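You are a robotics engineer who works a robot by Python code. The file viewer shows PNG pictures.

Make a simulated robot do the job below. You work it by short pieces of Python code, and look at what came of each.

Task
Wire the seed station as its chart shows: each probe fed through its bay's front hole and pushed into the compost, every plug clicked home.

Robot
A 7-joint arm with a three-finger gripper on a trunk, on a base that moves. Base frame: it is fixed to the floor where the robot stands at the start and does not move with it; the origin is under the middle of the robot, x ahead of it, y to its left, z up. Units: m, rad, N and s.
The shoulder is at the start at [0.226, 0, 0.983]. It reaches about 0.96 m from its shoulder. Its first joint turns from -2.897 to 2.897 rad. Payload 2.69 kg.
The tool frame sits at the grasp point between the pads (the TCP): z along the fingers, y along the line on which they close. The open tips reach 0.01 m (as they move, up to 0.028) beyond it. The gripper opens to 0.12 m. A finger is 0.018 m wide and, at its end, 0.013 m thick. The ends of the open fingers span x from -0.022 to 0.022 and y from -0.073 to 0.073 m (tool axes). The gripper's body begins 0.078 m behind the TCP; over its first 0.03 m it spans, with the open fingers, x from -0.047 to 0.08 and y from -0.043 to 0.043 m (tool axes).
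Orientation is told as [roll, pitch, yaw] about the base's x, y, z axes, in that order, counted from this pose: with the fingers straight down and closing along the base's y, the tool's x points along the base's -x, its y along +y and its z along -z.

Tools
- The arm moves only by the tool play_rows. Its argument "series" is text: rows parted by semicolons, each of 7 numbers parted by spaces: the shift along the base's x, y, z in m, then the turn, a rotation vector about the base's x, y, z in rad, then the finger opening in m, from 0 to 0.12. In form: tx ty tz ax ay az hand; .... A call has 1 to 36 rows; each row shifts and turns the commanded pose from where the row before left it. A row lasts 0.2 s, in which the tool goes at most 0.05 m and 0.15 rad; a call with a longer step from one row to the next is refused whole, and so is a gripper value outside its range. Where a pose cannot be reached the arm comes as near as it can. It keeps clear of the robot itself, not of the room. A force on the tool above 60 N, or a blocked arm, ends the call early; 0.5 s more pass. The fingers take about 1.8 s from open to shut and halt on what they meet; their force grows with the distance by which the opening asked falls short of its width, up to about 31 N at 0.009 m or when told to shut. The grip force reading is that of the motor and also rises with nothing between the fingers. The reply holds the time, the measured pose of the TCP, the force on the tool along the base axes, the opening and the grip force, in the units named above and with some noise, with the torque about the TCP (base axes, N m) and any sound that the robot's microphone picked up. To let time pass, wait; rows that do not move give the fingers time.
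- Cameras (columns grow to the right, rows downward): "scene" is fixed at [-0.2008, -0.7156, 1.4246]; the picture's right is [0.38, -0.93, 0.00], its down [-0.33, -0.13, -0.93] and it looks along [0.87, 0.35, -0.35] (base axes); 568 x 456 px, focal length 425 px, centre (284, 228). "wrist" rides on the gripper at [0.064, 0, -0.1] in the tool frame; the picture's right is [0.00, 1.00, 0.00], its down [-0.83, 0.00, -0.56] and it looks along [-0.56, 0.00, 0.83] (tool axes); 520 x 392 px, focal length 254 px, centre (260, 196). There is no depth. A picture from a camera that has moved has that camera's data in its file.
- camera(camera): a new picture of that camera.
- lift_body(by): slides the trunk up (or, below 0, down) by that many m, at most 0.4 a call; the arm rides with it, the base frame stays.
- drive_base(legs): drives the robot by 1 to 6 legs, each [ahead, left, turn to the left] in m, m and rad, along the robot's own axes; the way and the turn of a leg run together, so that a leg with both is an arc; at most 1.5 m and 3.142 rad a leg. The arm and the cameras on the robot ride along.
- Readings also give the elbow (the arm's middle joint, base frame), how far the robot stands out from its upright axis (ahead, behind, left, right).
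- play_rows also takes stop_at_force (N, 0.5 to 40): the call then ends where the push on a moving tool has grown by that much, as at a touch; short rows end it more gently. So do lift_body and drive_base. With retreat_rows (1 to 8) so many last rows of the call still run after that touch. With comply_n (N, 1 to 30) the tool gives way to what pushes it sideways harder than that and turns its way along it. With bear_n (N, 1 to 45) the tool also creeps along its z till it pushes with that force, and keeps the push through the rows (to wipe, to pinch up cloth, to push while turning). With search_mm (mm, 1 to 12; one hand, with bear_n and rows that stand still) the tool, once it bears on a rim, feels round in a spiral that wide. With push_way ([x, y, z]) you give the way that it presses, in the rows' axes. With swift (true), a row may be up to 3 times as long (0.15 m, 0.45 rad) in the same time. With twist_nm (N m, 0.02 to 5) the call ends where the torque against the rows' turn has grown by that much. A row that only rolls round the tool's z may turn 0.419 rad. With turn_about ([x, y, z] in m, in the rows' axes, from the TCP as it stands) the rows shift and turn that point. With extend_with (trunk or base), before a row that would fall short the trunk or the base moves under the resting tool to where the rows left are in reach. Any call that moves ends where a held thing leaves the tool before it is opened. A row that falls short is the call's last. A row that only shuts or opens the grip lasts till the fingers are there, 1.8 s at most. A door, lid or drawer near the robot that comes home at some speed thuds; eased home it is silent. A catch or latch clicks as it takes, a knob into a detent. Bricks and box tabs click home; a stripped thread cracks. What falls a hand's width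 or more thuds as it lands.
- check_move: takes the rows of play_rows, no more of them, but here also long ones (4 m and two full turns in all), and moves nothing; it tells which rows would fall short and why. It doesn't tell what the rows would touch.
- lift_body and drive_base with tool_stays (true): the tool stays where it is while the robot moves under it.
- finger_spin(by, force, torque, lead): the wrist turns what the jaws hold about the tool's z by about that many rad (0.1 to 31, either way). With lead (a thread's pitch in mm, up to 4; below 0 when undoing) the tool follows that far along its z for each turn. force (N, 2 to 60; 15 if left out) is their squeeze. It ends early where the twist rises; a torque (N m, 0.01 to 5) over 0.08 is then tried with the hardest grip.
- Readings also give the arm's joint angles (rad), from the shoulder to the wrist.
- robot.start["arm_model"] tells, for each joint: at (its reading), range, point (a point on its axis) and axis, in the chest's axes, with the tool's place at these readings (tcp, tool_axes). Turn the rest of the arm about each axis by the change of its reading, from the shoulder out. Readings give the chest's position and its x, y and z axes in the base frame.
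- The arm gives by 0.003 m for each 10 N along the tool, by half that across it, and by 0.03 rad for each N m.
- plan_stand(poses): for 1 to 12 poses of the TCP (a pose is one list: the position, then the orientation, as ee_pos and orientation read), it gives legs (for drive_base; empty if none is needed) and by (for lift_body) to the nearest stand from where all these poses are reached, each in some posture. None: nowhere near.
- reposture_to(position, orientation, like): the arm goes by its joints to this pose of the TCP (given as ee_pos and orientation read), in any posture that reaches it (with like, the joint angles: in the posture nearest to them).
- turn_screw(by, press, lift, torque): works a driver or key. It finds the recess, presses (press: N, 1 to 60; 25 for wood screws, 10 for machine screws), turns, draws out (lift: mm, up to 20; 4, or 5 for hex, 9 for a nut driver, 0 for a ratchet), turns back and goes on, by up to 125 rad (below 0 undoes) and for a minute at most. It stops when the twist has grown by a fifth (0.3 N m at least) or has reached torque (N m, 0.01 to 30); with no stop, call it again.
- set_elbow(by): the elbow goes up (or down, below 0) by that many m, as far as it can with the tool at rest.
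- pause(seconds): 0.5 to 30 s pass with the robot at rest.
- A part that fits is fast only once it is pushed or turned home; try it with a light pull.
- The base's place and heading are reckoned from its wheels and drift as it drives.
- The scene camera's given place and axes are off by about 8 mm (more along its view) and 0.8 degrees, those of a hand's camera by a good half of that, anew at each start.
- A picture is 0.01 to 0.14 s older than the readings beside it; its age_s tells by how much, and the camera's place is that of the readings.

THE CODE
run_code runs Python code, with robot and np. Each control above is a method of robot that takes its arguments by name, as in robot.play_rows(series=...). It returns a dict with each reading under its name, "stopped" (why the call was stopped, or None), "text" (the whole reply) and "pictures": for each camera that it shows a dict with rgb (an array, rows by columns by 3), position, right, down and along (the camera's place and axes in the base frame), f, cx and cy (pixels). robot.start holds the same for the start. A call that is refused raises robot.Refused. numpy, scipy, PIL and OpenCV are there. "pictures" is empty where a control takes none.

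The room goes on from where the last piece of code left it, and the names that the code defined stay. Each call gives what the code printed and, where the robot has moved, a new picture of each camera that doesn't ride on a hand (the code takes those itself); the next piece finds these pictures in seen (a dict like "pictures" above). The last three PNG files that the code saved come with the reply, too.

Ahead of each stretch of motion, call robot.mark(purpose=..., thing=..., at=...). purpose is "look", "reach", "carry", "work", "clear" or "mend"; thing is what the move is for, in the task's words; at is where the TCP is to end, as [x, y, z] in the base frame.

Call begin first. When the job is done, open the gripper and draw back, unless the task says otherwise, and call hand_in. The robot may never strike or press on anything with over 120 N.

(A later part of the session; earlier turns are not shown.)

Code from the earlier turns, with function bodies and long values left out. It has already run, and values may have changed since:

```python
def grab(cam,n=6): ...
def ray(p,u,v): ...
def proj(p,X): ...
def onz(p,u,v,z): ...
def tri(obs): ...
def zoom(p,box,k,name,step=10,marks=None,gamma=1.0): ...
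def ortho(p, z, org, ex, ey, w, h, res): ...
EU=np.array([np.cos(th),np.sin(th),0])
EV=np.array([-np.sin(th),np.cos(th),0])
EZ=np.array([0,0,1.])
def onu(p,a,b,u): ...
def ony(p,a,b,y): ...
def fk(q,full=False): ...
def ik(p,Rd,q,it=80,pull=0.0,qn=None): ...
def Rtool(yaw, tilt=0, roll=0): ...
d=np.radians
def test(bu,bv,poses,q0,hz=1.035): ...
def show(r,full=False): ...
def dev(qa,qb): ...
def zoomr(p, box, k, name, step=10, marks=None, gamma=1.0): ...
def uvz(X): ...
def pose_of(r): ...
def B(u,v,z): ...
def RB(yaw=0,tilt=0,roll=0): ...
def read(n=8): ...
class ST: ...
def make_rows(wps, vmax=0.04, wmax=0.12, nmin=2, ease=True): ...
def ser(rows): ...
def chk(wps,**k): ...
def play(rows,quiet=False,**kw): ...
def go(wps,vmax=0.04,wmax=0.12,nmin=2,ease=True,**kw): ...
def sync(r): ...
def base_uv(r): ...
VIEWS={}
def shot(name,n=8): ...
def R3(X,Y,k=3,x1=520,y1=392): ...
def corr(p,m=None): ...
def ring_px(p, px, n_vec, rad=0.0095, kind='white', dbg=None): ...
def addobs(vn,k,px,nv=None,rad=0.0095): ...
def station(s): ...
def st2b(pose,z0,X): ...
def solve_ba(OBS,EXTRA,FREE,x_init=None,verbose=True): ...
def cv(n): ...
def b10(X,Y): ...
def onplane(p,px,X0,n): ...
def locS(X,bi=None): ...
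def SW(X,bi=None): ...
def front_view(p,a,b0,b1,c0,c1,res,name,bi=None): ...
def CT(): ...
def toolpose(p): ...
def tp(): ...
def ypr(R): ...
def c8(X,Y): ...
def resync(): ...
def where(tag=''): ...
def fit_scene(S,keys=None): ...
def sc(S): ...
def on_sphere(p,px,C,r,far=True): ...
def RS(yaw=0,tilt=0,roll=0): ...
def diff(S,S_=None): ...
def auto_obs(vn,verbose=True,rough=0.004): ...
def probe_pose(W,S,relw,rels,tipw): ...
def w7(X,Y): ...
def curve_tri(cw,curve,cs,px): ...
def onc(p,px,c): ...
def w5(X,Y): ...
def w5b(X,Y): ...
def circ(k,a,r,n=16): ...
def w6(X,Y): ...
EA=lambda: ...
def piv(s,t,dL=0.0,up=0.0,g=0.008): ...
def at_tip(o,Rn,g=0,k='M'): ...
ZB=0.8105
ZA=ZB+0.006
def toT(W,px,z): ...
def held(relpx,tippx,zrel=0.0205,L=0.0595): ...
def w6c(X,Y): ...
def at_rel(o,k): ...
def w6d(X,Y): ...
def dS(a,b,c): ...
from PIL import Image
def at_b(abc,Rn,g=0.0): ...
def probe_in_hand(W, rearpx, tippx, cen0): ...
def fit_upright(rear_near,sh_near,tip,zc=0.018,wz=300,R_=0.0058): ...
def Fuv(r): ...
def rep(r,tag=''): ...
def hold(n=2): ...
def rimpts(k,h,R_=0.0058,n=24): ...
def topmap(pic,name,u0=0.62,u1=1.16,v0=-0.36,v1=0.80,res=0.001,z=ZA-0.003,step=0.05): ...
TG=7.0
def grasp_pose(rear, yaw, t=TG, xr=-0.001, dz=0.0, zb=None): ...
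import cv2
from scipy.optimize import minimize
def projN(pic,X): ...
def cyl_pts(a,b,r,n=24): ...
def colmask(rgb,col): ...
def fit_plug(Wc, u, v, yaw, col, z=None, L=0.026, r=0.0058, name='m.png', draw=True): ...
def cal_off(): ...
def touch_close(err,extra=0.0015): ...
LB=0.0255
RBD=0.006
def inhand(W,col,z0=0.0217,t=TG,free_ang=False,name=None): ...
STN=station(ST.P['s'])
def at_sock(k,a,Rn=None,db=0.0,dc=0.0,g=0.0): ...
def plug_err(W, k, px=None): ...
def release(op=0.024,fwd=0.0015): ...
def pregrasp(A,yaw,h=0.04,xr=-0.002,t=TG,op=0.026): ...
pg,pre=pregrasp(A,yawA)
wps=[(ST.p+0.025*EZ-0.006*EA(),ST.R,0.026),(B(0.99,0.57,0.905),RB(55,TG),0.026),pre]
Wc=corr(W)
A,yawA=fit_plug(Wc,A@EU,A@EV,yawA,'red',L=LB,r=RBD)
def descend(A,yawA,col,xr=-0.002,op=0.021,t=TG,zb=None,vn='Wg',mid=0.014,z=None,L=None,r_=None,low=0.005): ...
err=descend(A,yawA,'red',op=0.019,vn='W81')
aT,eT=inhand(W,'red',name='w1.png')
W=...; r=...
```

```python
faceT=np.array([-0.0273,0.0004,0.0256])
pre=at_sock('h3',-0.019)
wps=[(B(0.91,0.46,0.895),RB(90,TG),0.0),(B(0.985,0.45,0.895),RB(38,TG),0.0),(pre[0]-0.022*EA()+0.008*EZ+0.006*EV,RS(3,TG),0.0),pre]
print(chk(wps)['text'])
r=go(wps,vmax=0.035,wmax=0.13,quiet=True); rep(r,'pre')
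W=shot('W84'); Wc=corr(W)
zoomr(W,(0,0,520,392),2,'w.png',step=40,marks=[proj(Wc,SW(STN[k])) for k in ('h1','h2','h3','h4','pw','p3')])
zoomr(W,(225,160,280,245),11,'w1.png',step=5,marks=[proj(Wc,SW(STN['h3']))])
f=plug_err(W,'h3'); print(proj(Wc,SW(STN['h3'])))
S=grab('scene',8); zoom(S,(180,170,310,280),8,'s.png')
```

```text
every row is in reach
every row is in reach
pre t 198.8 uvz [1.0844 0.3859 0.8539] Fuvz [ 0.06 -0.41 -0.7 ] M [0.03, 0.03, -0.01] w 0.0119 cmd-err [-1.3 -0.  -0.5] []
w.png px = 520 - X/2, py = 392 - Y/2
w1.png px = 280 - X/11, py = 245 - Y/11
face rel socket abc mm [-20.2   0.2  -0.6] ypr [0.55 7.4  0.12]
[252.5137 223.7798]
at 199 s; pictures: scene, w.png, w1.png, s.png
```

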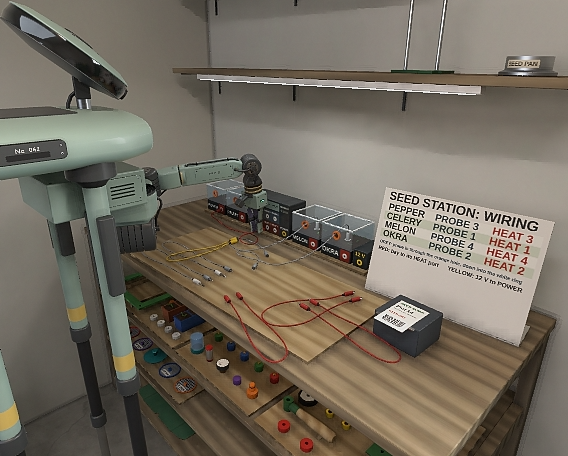

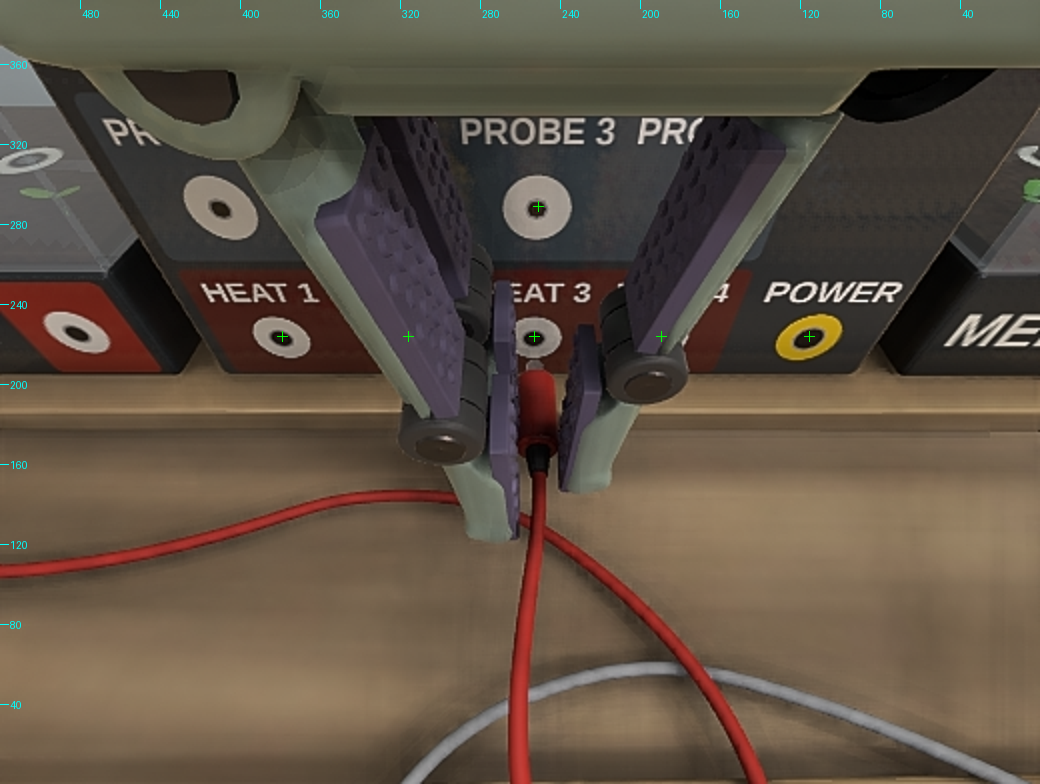

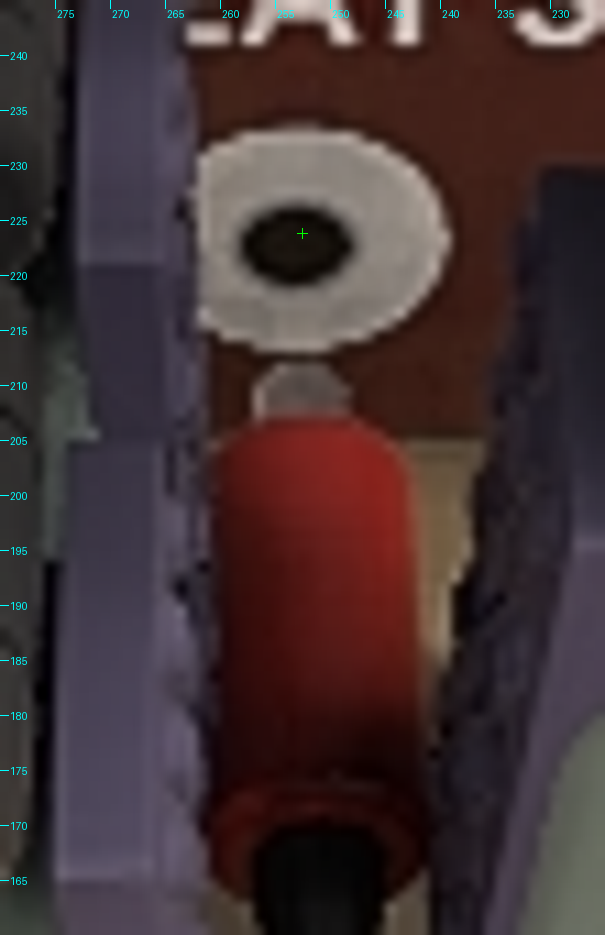

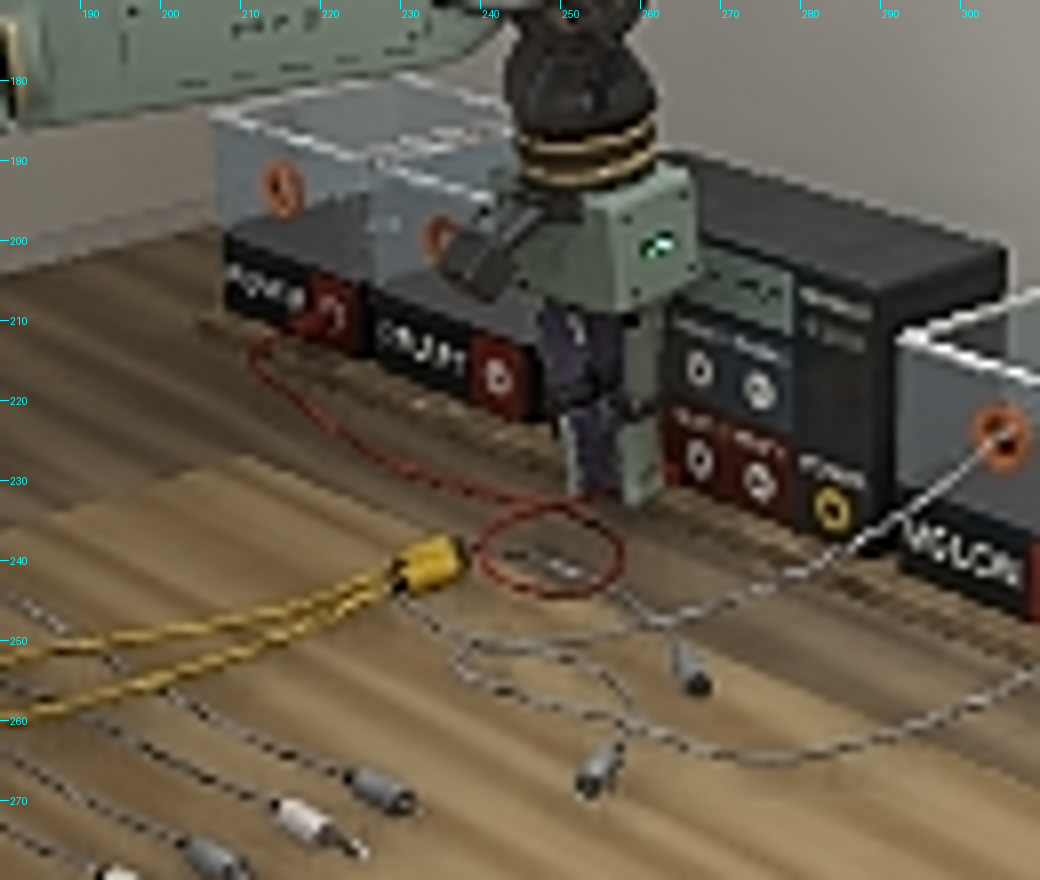

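```python
def insert(k,f,over=0.0018,stop=14,pin=0.0125):
    robot.mark(purpose='work',thing='plug, clicked home in its port',at=[float(x) for x in at_sock(k,0)[0]])
    p1=ST.p+dS(-pin-f[0],-f[1],-f[2]); p2=p1+dS(pin+over,0,0)
    r=go([(p1,ST.R,0.0),(p2,ST.R,0.0)],vmax=0.003,stop_at_force=stop,quiet=True); rep(r,'push')
    return r
def pulltest(r):
    u0=np.array(r['ee_pos'])@EU
    lag=(ST.p-np.array(r['ee_pos']))@EU
    back=0.0030+max(lag,0)*0.8
    r=go([(ST.p-back*EA(),ST.R,0.0)],vmax=0.003,quiet=True)
    r=hold(); rep(r,'pull')
    if Fuv(r)[0]<1.2 and abs(np.array(r['ee_pos'])@EU-u0)<0.001:
        r=play([list(-0.001*EA())+[0,0,0,0.0],[0,0,0,0,0,0,0.0],[0,0,0,0,0,0,0.0]],quiet=True); rep(r,'pull2')
    print('moved out mm %.1f'%((u0-np.array(r['ee_pos'])@EU)*1000))
    return r
f=plug_err(W,'h3',(252.8,223.4))
r=insert('h3',f)
W=shot('W85'); Wc=corr(W)
zoomr(W,(225,160,280,235),12,'w1.png',step=5,marks=[proj(Wc,SW(STN['h3']))])
f=plug_err(W,'h3')
if 'snap' in r['text']: r=pulltest(r)
```

```text
face rel socket abc mm [-20.2   0.   -0.2] ypr [0.55 7.4  0.12]
push t 200.9 uvz [1.1034 0.387  0.8557] Fuvz [-12.75   0.35   2.5 ] M [0.11, 0.21, 0.04] w 0.0116 cmd-err [-4.3  1.   1.1] ['heard: snap']
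w1.png px = 280 - X/12, py = 235 - Y/12
face rel socket abc mm [-1.2  0.1  1.5] ypr [0.65 6.72 0.17]
pull t 202.3 uvz [1.1024 0.3876 0.8553] Fuvz [1.89 2.15 1.84] M [0.01, -0.1, 0.04] w 0.0116 cmd-err [1.1 1.7 0.7] []
moved out mm 1.0
at 202 s; pictures: scene, w1.png
```

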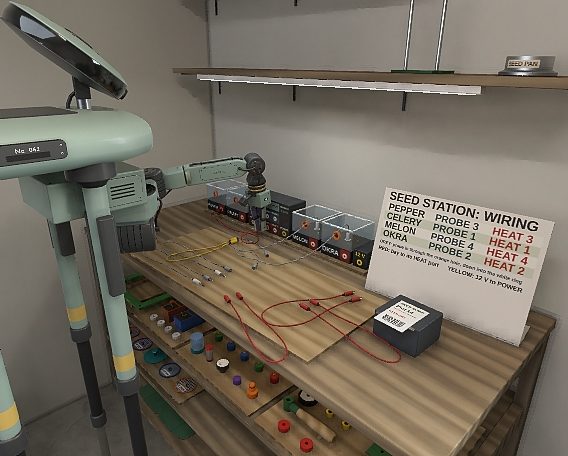

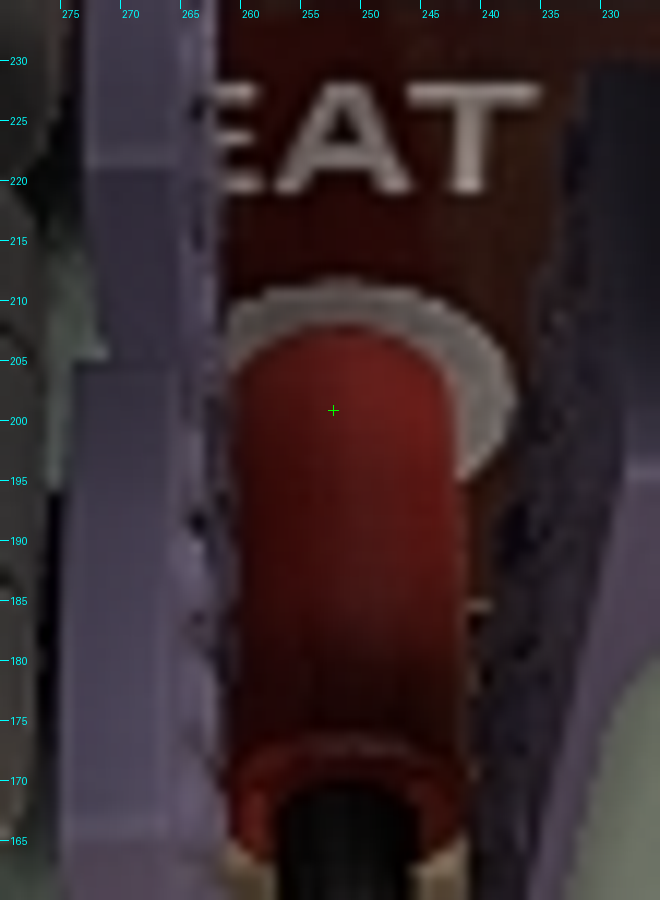

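```python
W=shot('W86'); zoomr(W,(225,160,280,235),12,'w1.png',step=5)
release(fwd=0.001)
A=B(0.965,0.398,ZA+0.002); yawA=20
pg,pre=pregrasp(A,yawA,h=0.045,op=0.03)
robot.mark(purpose='reach',thing='yellow lead plug',at=[float(x) for x in pg])
wps=[(ST.p+0.028*EZ-0.010*EA(),ST.R,0.026),(B(1.03,0.39,0.895),RB(8,TG),0.03),pre]
r=go(wps,vmax=0.035,wmax=0.14,quiet=True); rep(r,'pre')
W=shot('W87'); Wc=corr(W)
zoomr(W,(0,0,520,392),2,'w.png',step=40)
topmap(Wc,'m2.png',u0=0.91,u1=1.04,v0=0.33,v1=0.47,res=0.00015,z=ZB+0.008,step=0.01)
```

```text
w1.png px = 280 - X/12, py = 235 - Y/12
open t 203.5 uvz [1.102  0.386  0.8543] Fuvz [ 1.   -0.55  0.6 ] M [0.01, 0.0, -0.01] w 0.0241 cmd-err [-0.3  0.  -0.3] []
pre t 205.4 uvz [0.955  0.3937 0.8831] Fuvz [-0.46 -0.2   0.3 ] M [0.02, -0.01, -0.01] w 0.0301 cmd-err [-0.3 -0.7  0.1] []
w.png px = 520 - X/2, py = 392 - Y/2
m2.png u = 1.040 - Y*0.00015, v = 0.470 - X*0.00015
at 205 s; pictures: scene, w1.png, w.png, m2.png
```

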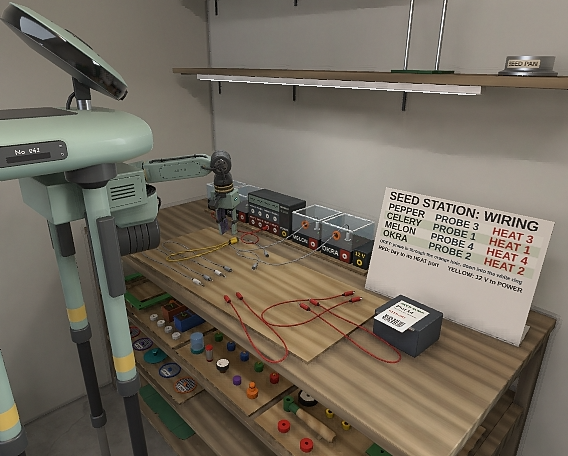

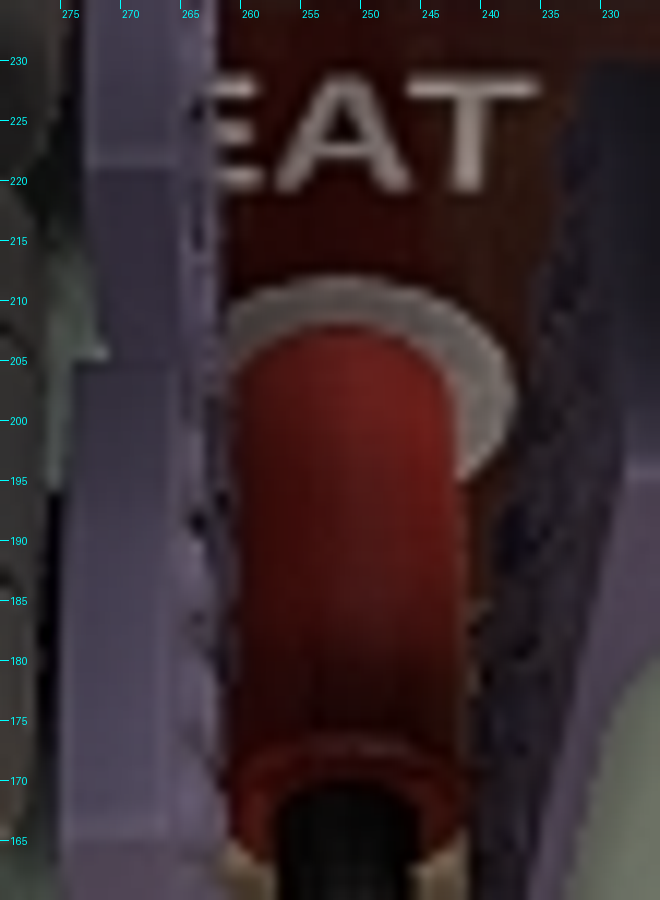

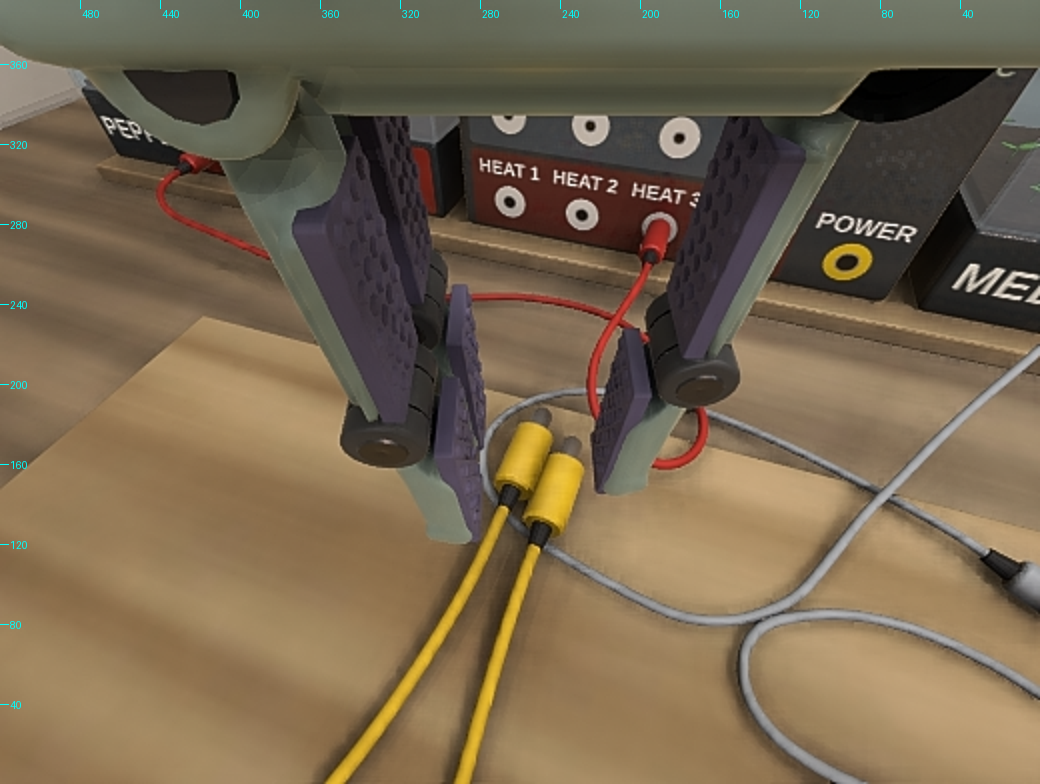

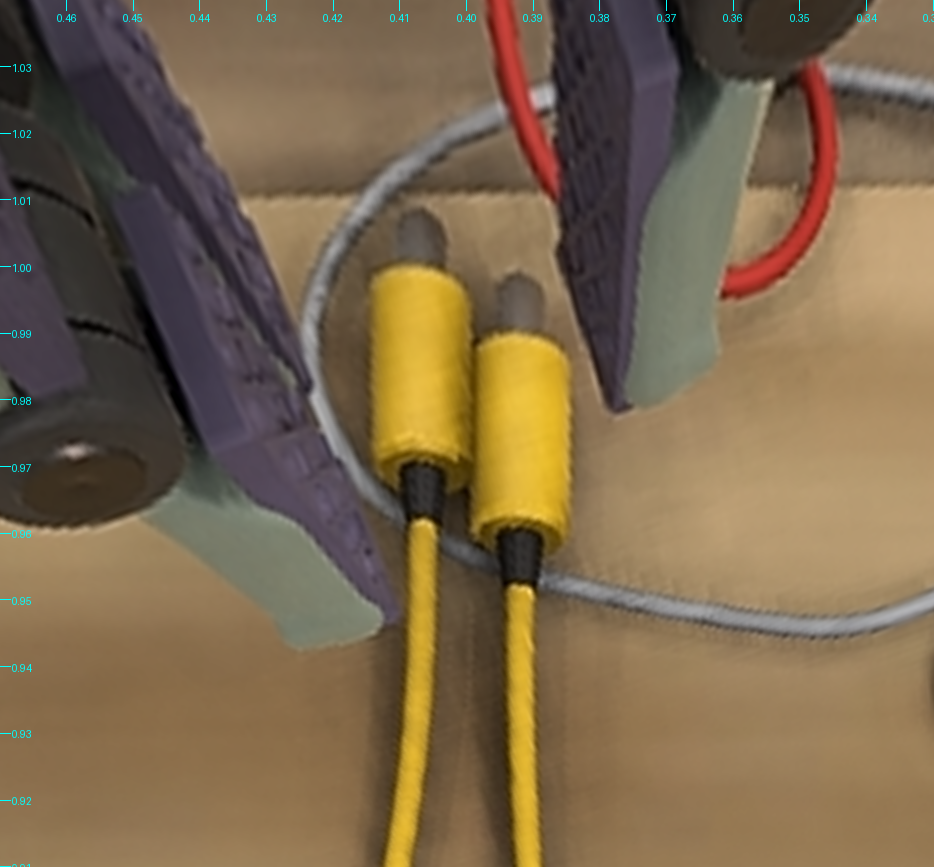

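```python
ZY=ZB+0.0075; LY=0.028; RY=0.0075
AR=B(0.9603,0.3920,ZY); yawA=0.0; tY=3.0
pg,Rn,z0=grasp_pose(AR,yawA,t=tY,xr=-0.001,dz=0.0012); print(uvz(pg),z0)
robot.mark(purpose='reach',thing='yellow plug, for the 12 V box',at=[float(x) for x in pg])
p1=pg-0.052*EU-0.0085*EV
wps=[(p1+0.016*EZ+0.006*EU,Rn,0.022),(p1+0.001*EZ,Rn,0.022)]
r=go(wps,vmax=0.02,quiet=True); rep(r,'down')
W=shot('W88'); Wc=corr(W)
zoomr(W,(170,60,330,260),5,'w1.png',step=10)
where()
```

```text
[0.9583 0.392  0.8378] 0.019844325364440054
down t 207.1 uvz [0.9071 0.3829 0.8389] Fuvz [ 0.39 -0.92 -0.3 ] M [-0.03, 0.0, 0.0] w 0.0225 cmd-err [ 0.8 -0.6  0.1] []
w1.png px = 330 - X/5, py = 260 - Y/5
 true uvz [0.9072 0.3806 0.8387] ypr [0.28 3.23 0.29] vs cmd mm [ 1.  -2.9 -0.2]
at 207 s; pictures: scene, w1.png
```

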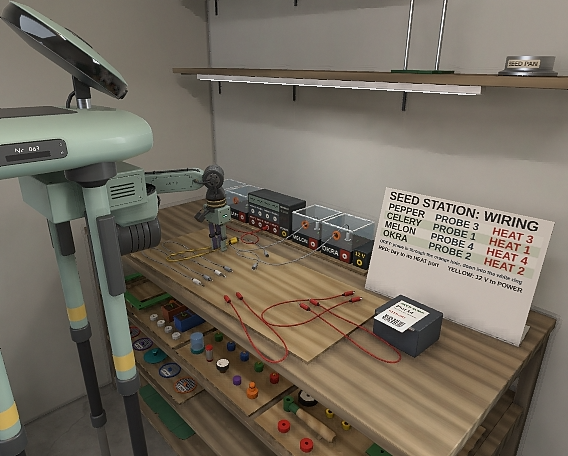

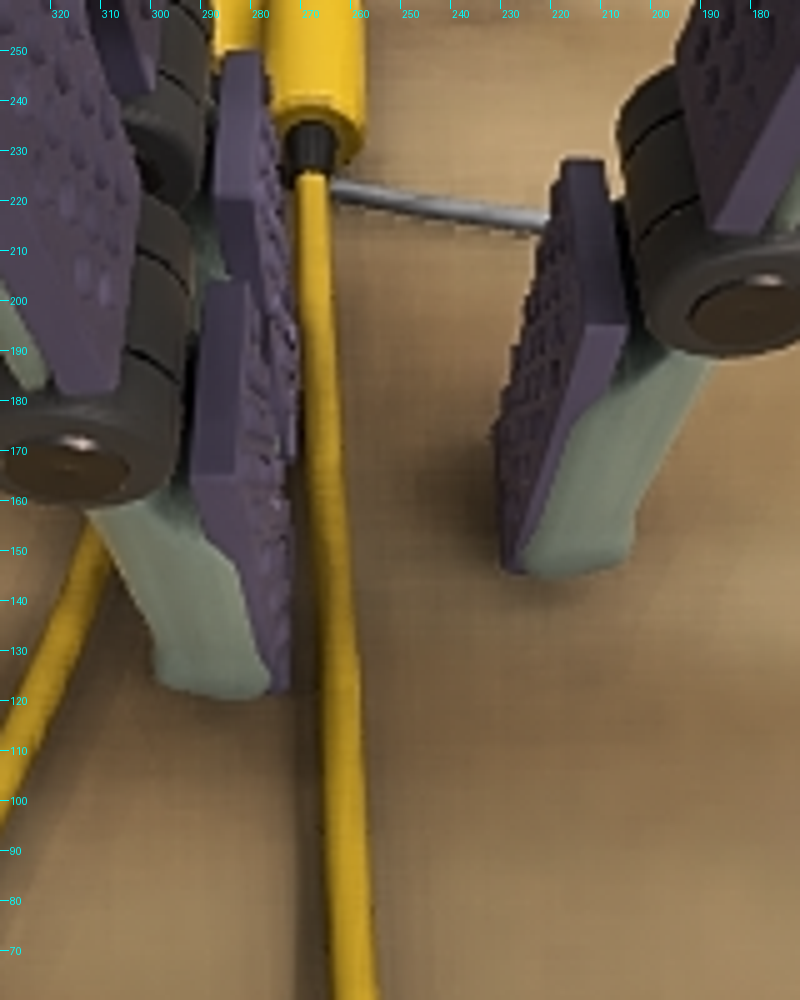

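```python
p2=pg-0.026*EU+0.001*EV-0.0003*EZ
r=go([(ST.p+0.010*EU+0.003*EV-0.0012*EZ,Rn,0.026),(p2,Rn,0.044)],vmax=0.008,stop_at_force=5,quiet=True); rep(r,'spread')
W=shot('W89'); Wc=corr(W)
zoomr(W,(150,80,370,280),5,'w1.png',step=10)
S=grab('scene',8); zoom(S,(200,215,270,265),14,'s.png')
```

```text
spread t 208.4 uvz [0.9136 0.3856 0.8373] Fuvz [ 1.33 -0.31  0.9 ] M [0.01, -0.01, 0.0] w 0.036 cmd-err [0. 0. 0.] ['stopped in row 4: the force on the tool chang']
w1.png px = 370 - X/5, py = 280 - Y/5
at 208 s; pictures: scene, w1.png, s.png
```

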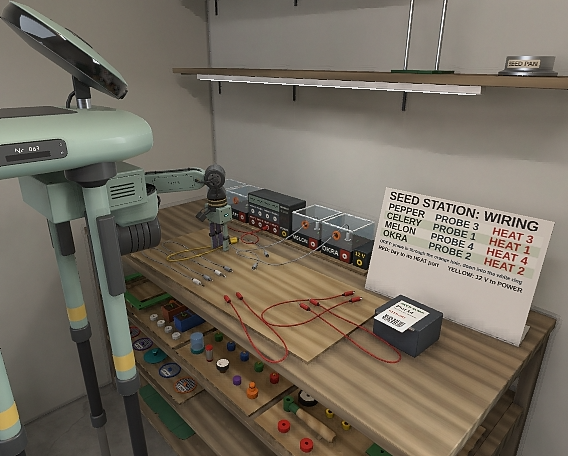

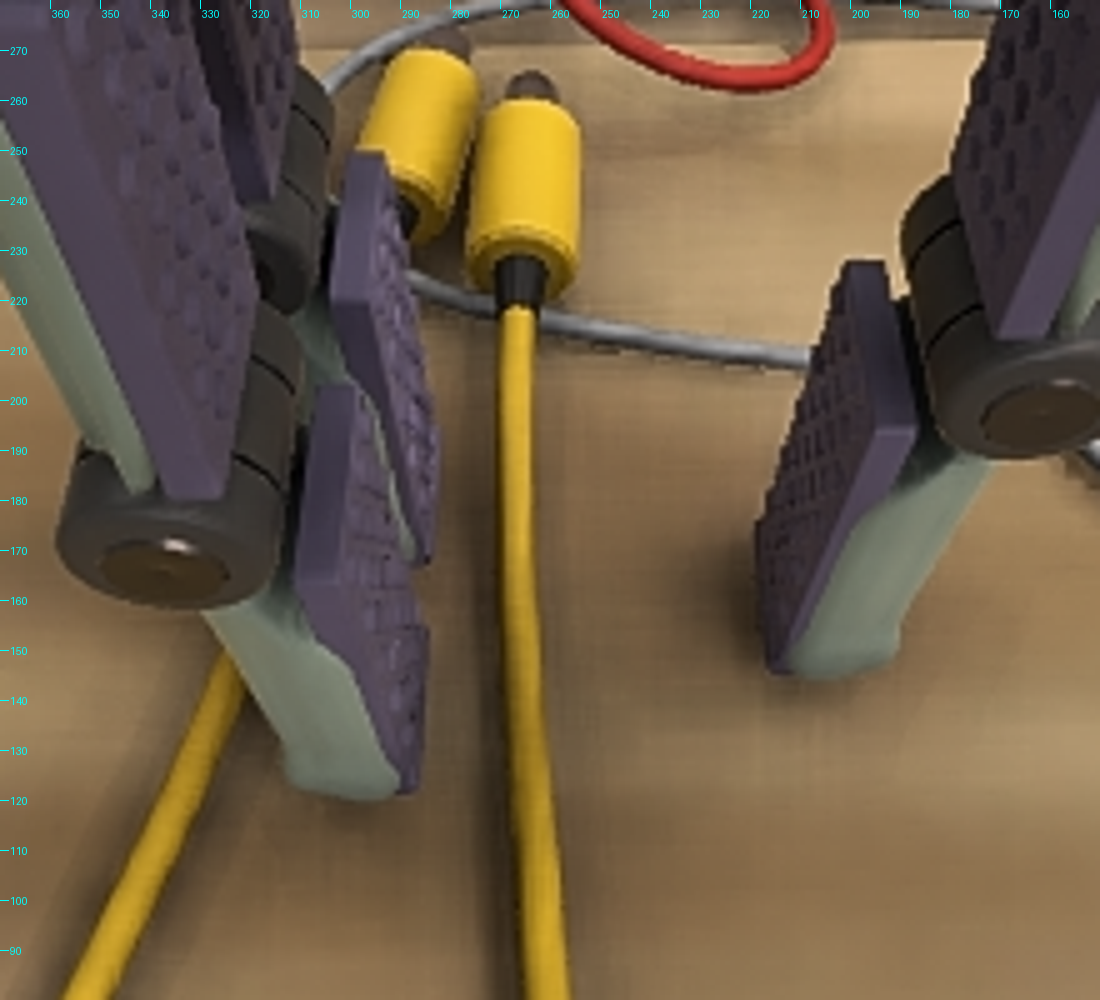

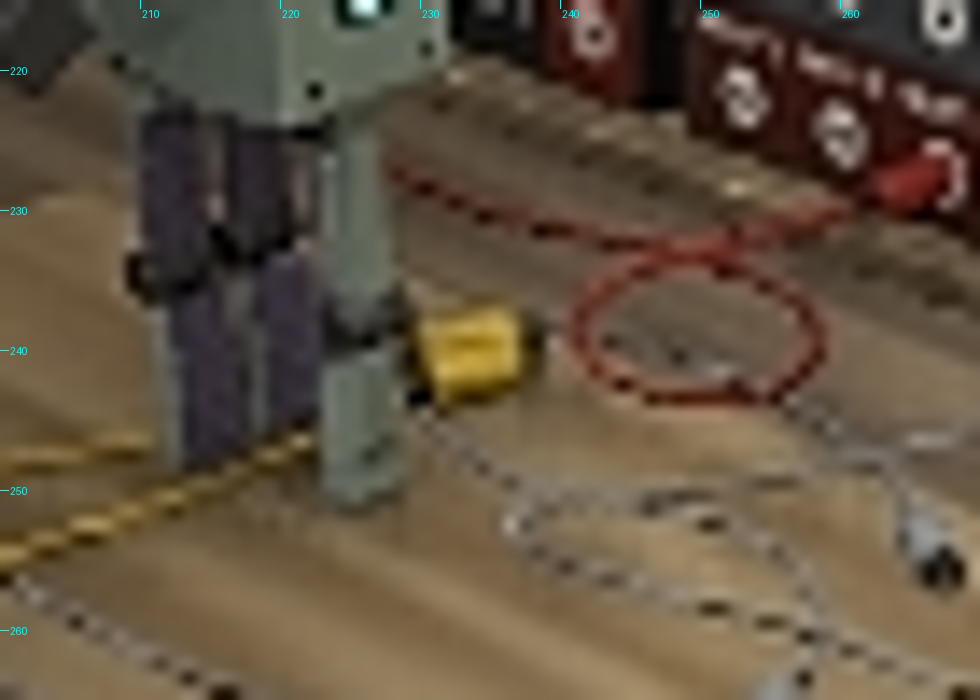

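```python
p2=pg-0.024*EU+0.002*EV+0.0012*EZ
r=go([(ST.p+0.002*EU+0.0015*EZ+0.001*EV,Rn,0.040),(p2,Rn,0.044)],vmax=0.008,stop_at_force=5,quiet=True); rep(r,'spread')
W=shot('W90'); Wc=corr(W)
zoomr(W,(150,80,370,280),5,'w1.png',step=10)
S=grab('scene',8); zoom(S,(200,215,270,265),14,'s.png')
```

```text
spread t 209.7 uvz [0.9329 0.3934 0.8384] Fuvz [-0.3  0.2 -0.3] M [0.01, 0.0, -0.01] w 0.0437 cmd-err [-1.3 -0.6 -0.6] []
w1.png px = 370 - X/5, py = 280 - Y/5
at 210 s; pictures: scene, w1.png, s.png
```

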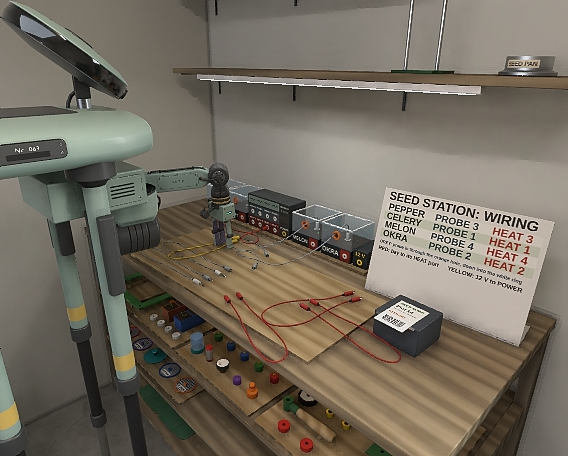

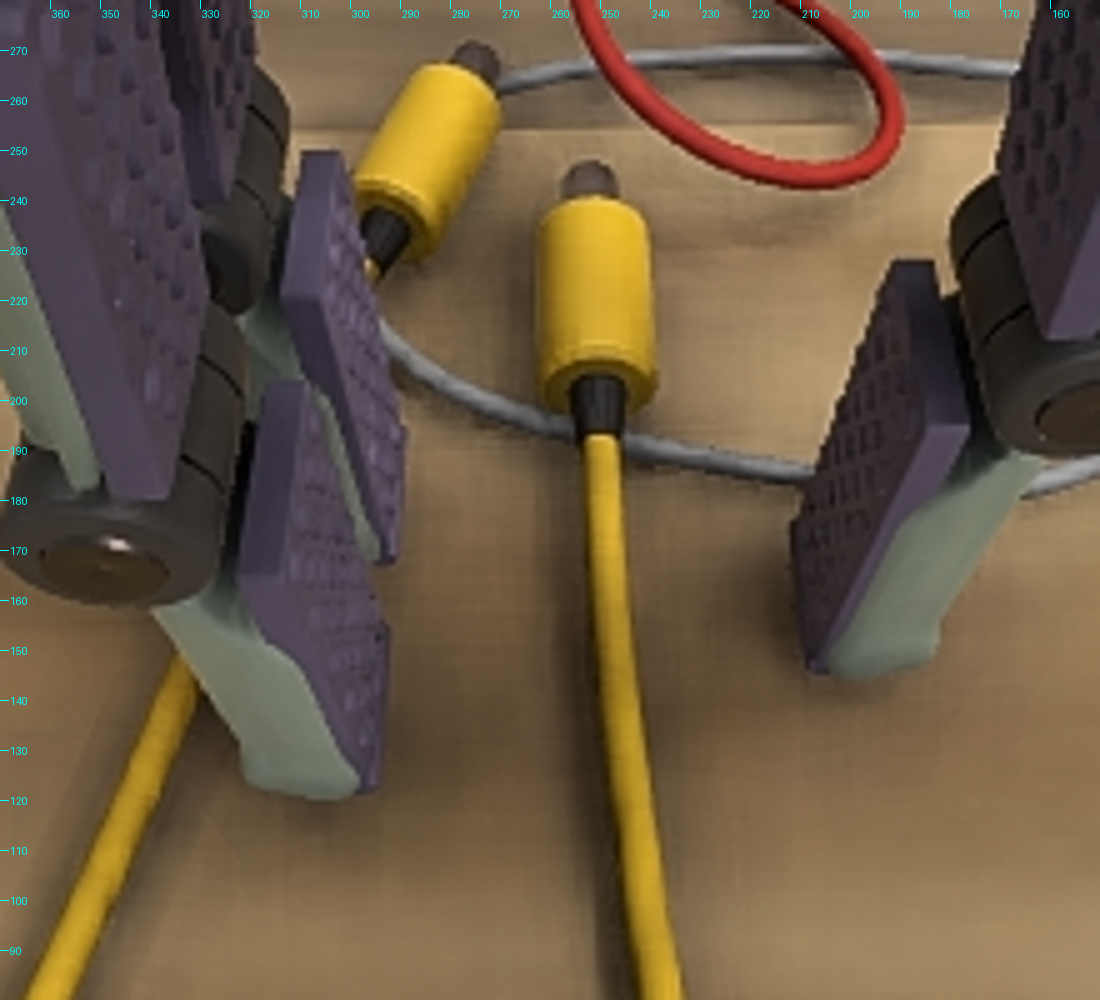

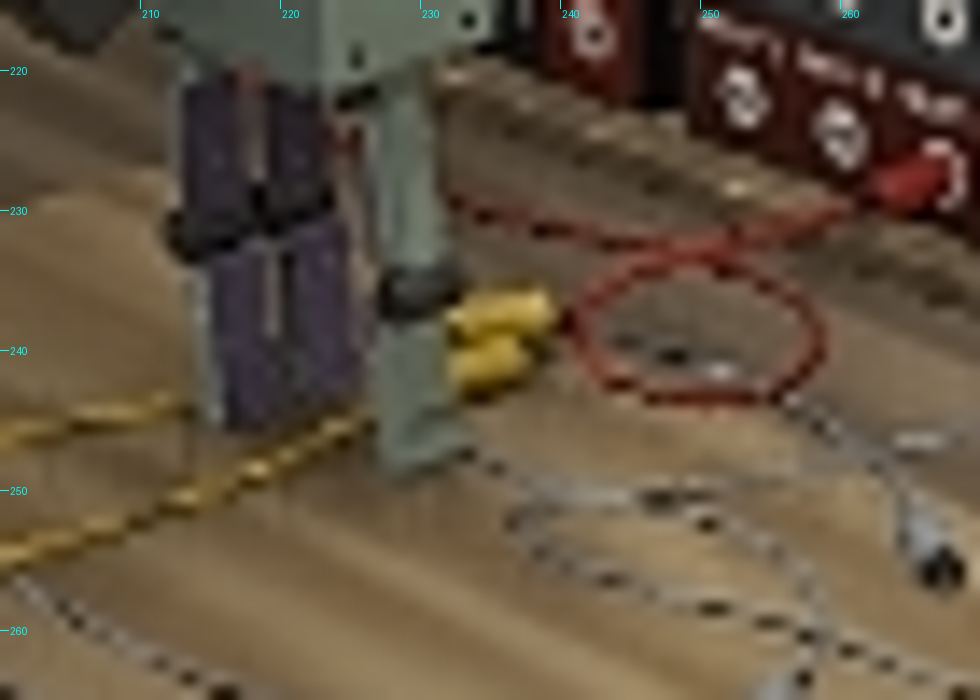

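```python
AR,yawA=fit_plug(Wc,0.9603,0.392,0,'yellow',z=ZY,L=LY,r=RY,draw=False)
pg,Rn,z0=grasp_pose(AR,yawA,t=tY,xr=0.0,dz=0.0035); print(uvz(pg),z0)
r=go([(ST.p+0.004*EU+0.0012*EZ,Rn,0.027),(pg+0.0008*EU,Rn,0.022)],vmax=0.008,nmin=3,stop_at_force=5,quiet=True); rep(r,'fwd')
W=shot('W91'); Wc=corr(W); pT,RT=toolpose(W)
A2,y2=fit_plug(Wc,AR@EU,AR@EV,yawA,'yellow',z=ZY,L=LY,r=RY)
print('rear in tool',RT.T@(A2-pT))
zoomr(W,(200,110,310,240),7,'w1.png',step=10)
```

```text
rear u 0.9585 v 0.3924 yaw -1.1 fill 0.51
[0.9574 0.3924 0.8401] 0.022147481760235274
fwd t 211.7 uvz [0.9591 0.391  0.8412] Fuvz [-0.1  0.5  0.2] M [0.0, 0.03, -0.01] w 0.0216 cmd-err [ 0.9 -1.4  1.1] []
rear u 0.9606 v 0.3921 yaw 0.3 fill 0.52
rear in tool [-0.0007  0.001   0.0215]
w1.png px = 310 - X/7, py = 240 - Y/7
at 212 s; pictures: scene, m.png, w1.png
```

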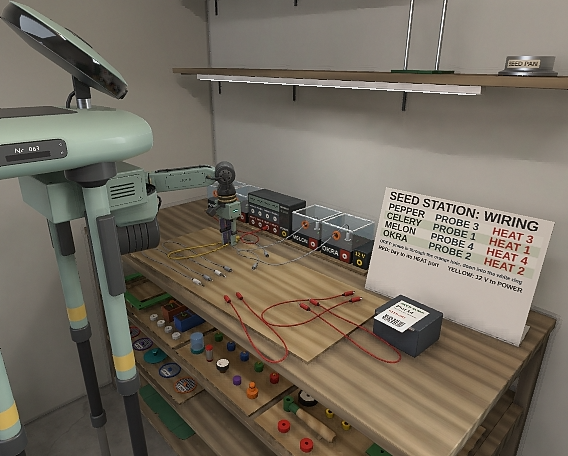

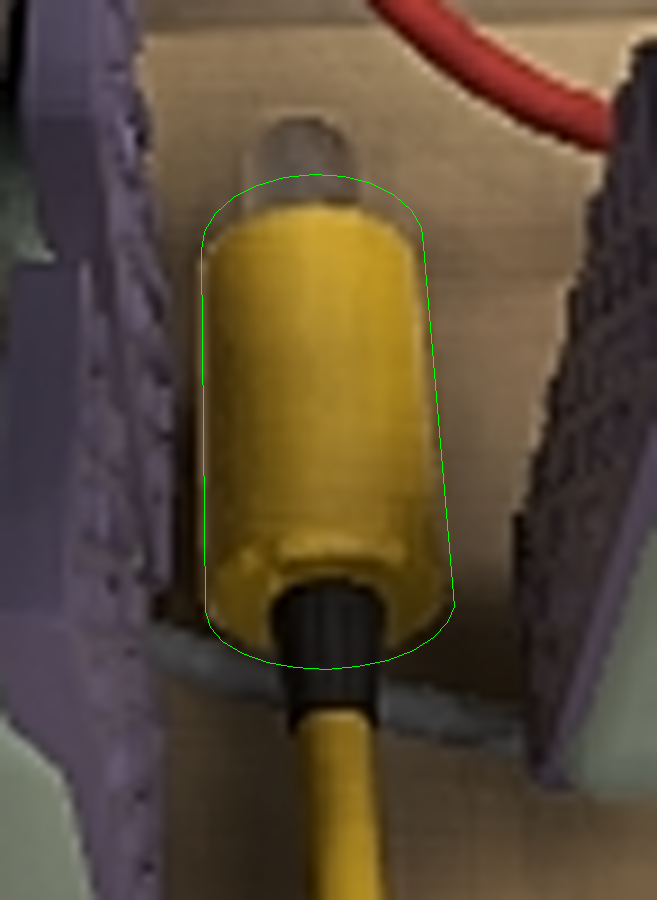

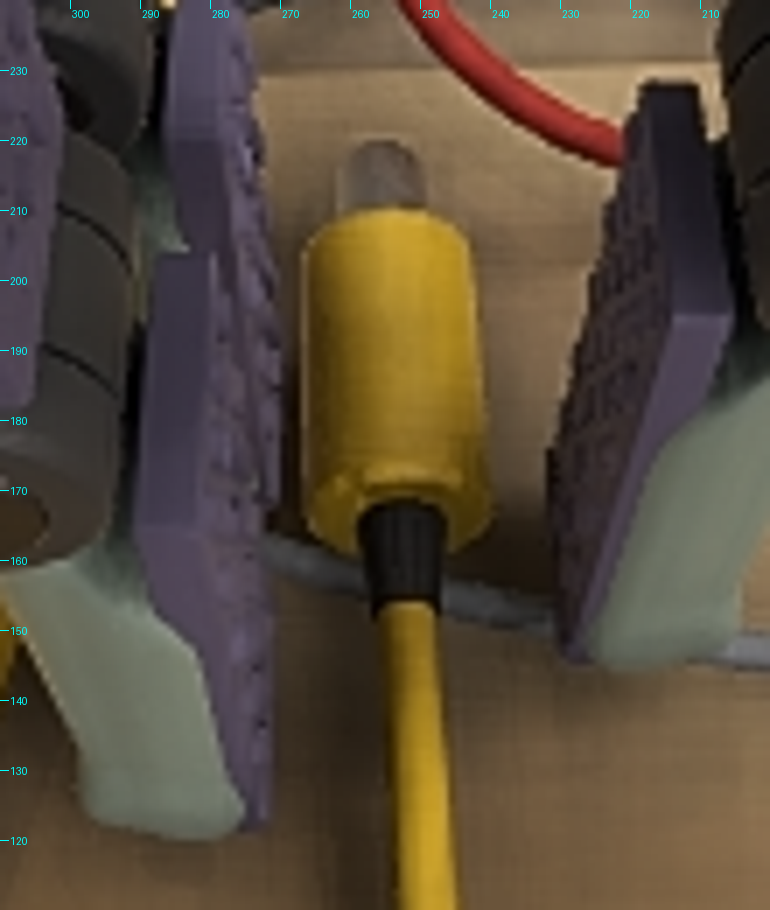

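```python
LY=0.0257; RY=0.0073
r=go([(ST.p-0.001*EZ+0.001*EV,ST.R,0.022)],vmax=0.003,quiet=True)
r=play([[0,0,0,0,0,0,0.0]],quiet=True); rep(r,'close')
W=shot('W92'); Wc=corr(W); pT,RT=toolpose(W)
z0=(pT[2]-(ZB+RY))/np.cos(d(tY)); print('z0',z0)
def inhand(W,col,z0=0.0217,t=TG,free_ang=False,name=None,L=None,R_=None,pin=(0.0085,0.0025)):
    L=L or LB; R_=R_ or RBD
    C=CT(); M=colmask(W['rgb'],col)
    K=4; x0,x1,y0,y1=230,272,148,228
    Mk=cv2.resize(M[y0:y1,x0:x1],None,fx=K,fy=K,interpolation=cv2.INTER_LINEAR)
    def geo(q):
        ang=d(q[2]) if free_ang else d(t)
        e=np.array([-np.cos(ang),0,np.sin(ang)])
        a=np.array([0,q[1]/1000,z0])-q[0]/1000*e
        return a,e
    def poly(a,b,rr):
        P=(projN(C,cyl_pts(a,b,rr))-[x0,y0])*K-0.5
        im=np.zeros(Mk.shape,np.uint8); cv2.fillConvexPoly(im,cv2.convexHull((P*16).astype(np.int32)),255,cv2.LINE_AA,4); return im/255.
    def cost(q):
        a,e=geo(q); body=poly(a,a+L*e,R_)*(1-poly(a-0.009*e,a,0.0034))
        return -np.sum(body*(2*Mk-0.8))
    s=np.array([-2,0,t]); o=minimize(cost,s,method='Nelder-Mead',options=dict(xatol=0.02,fatol=0.3,initial_simplex=np.vstack([s,s+np.diag([2,1,4])])))
    a,e=geo(o.x); print('in hand: xr %.1f y %.1f ang %.1f'%(o.x[0],o.x[1],o.x[2] if free_ang else t))
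    if name:
        K2=11; im=cv2.resize(np.clip(W['rgb'],0,255).astype(np.uint8)[y0:y1,x0:x1],None,fx=K2,fy=K2,interpolation=cv2.INTER_CUBIC)
        for aa,bb,rr in ((a,a+L*e,R_),(a+L*e,a+(L+pin[0])*e,pin[1])):
            P=(projN(C,cyl_pts(aa,bb,rr))-[x0,y0])*K2-0.5
            cv2.polylines(im,[cv2.convexHull(P.astype(np.int32))],True,(0,255,0),1)
        Image.fromarray(im).rotate(180).save(name)
    return a,e
aT,eT=inhand(W,'yellow',z0=z0,t=tY,name='w1.png',L=LY,R_=RY,pin=(0.012,0.0037))
faceT=aT+LY*eT; faceT[1]=0.0002; print(faceT)
robot.mark(purpose='carry',thing='yellow plug, to the 12 V box',at=[float(x) for x in at_sock('v12',0,RS(0,tY))[0]])
r=go([(ST.p+0.04*EZ-0.008*EU-0.01*EV,ST.R,0.0)],vmax=0.025,quiet=True); rep(r,'lift')
W=shot('W93'); zoomr(W,(100,0,420,260),3,'w2.png',step=20)
S=grab('scene',8); zoom(S,(150,200,380,310),6,'s.png')
```

```text
close t 213.5 uvz [0.9574 0.3938 0.8407] Fuvz [-0.11 -0.18  0.23] M [0.03, 0.02, 0.02] w 0.0152 cmd-err [-0.7  0.4  1.6] []
z0 0.021510723051036292
in hand: xr -1.7 y -0.1 ang 3.0
[-0.0273  0.0002  0.0229]
lift t 214.4 uvz [0.95   0.3834 0.8811] Fuvz [-0.84  0.19 -0.1 ] M [0.02, -0.02, 0.0] w 0.0152 cmd-err [-0.1 -0.   2. ] []
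w2.png px = 420 - X/3, py = 260 - Y/3
at 214 s; pictures: scene, w1.png, w2.png, s.png
```

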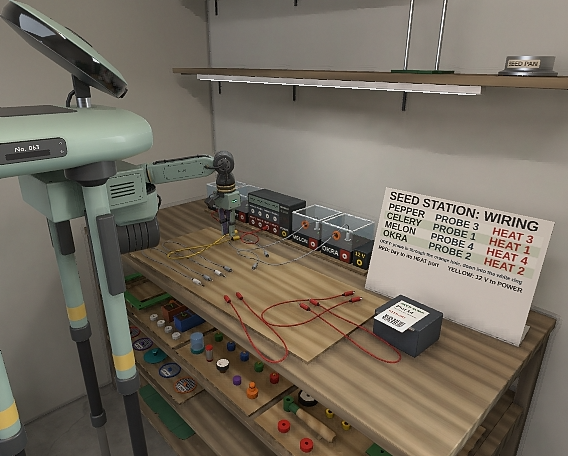

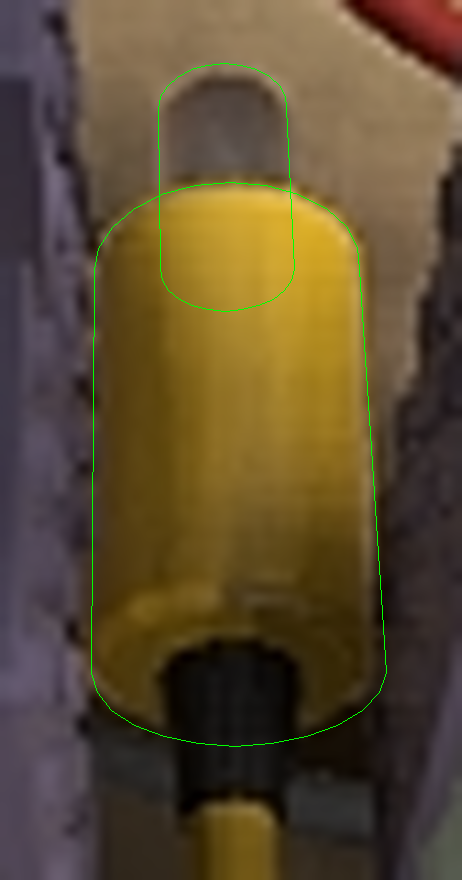

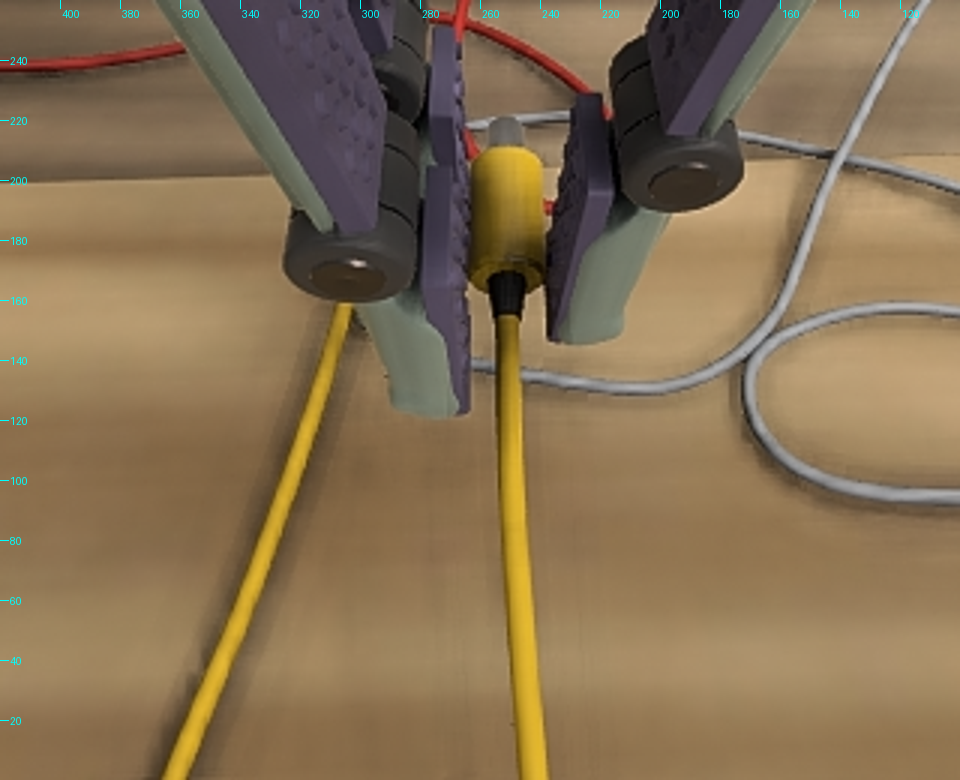

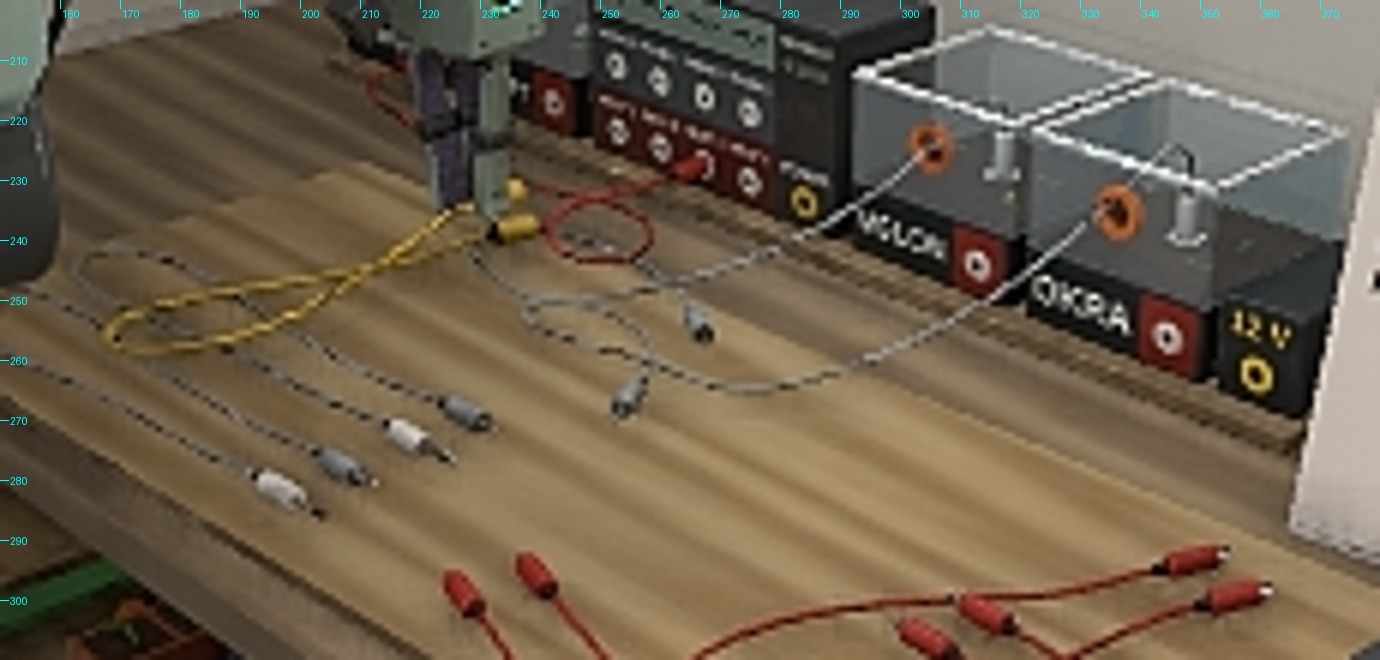

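```python
RnY=RS(0,tY)
pre=at_sock('v12',-0.022,RnY)
wps=[(B(0.965,0.28,0.925),RB(-12,tY),0.0),(B(1.0,0.08,0.925),RB(-15,tY),0.0),(pre[0]-0.025*EA()+0.015*EZ+0.004*EV,RS(-3,tY),0.0),pre]
print(chk(wps)['text'])
r=go(wps,vmax=0.035,wmax=0.13,quiet=True); rep(r,'pre')
W=shot('W94'); Wc=corr(W)
zoomr(W,(0,0,520,392),2,'w.png',step=40,marks=[proj(Wc,SW(STN[k])) for k in ('v12','sO')])
zoomr(W,(225,160,280,250),11,'w1.png',step=5,marks=[proj(Wc,SW(STN['v12']))])
f=plug_err(W,'v12'); print(proj(Wc,SW(STN['v12'])))
S=grab('scene',8); zoom(S,(150,170,400,310),5,'s.png')
```

```text
every row is in reach
every row is in reach
pre t 218.3 uvz [ 1.0856 -0.045   0.8543] Fuvz [ 0.42  0.29 -0.2 ] M [0.08, 0.02, -0.02] w 0.0152 cmd-err [-0.2 -1.1  0.3] []
w.png px = 520 - X/2, py = 392 - Y/2
w1.png px = 280 - X/11, py = 250 - Y/11
face rel socket abc mm [-21.3  -1.6  -0. ] ypr [ 0.41  2.9  -0.34]
[254.9321 228.7795]
at 218 s; pictures: scene, w.png, w1.png, s.png
```

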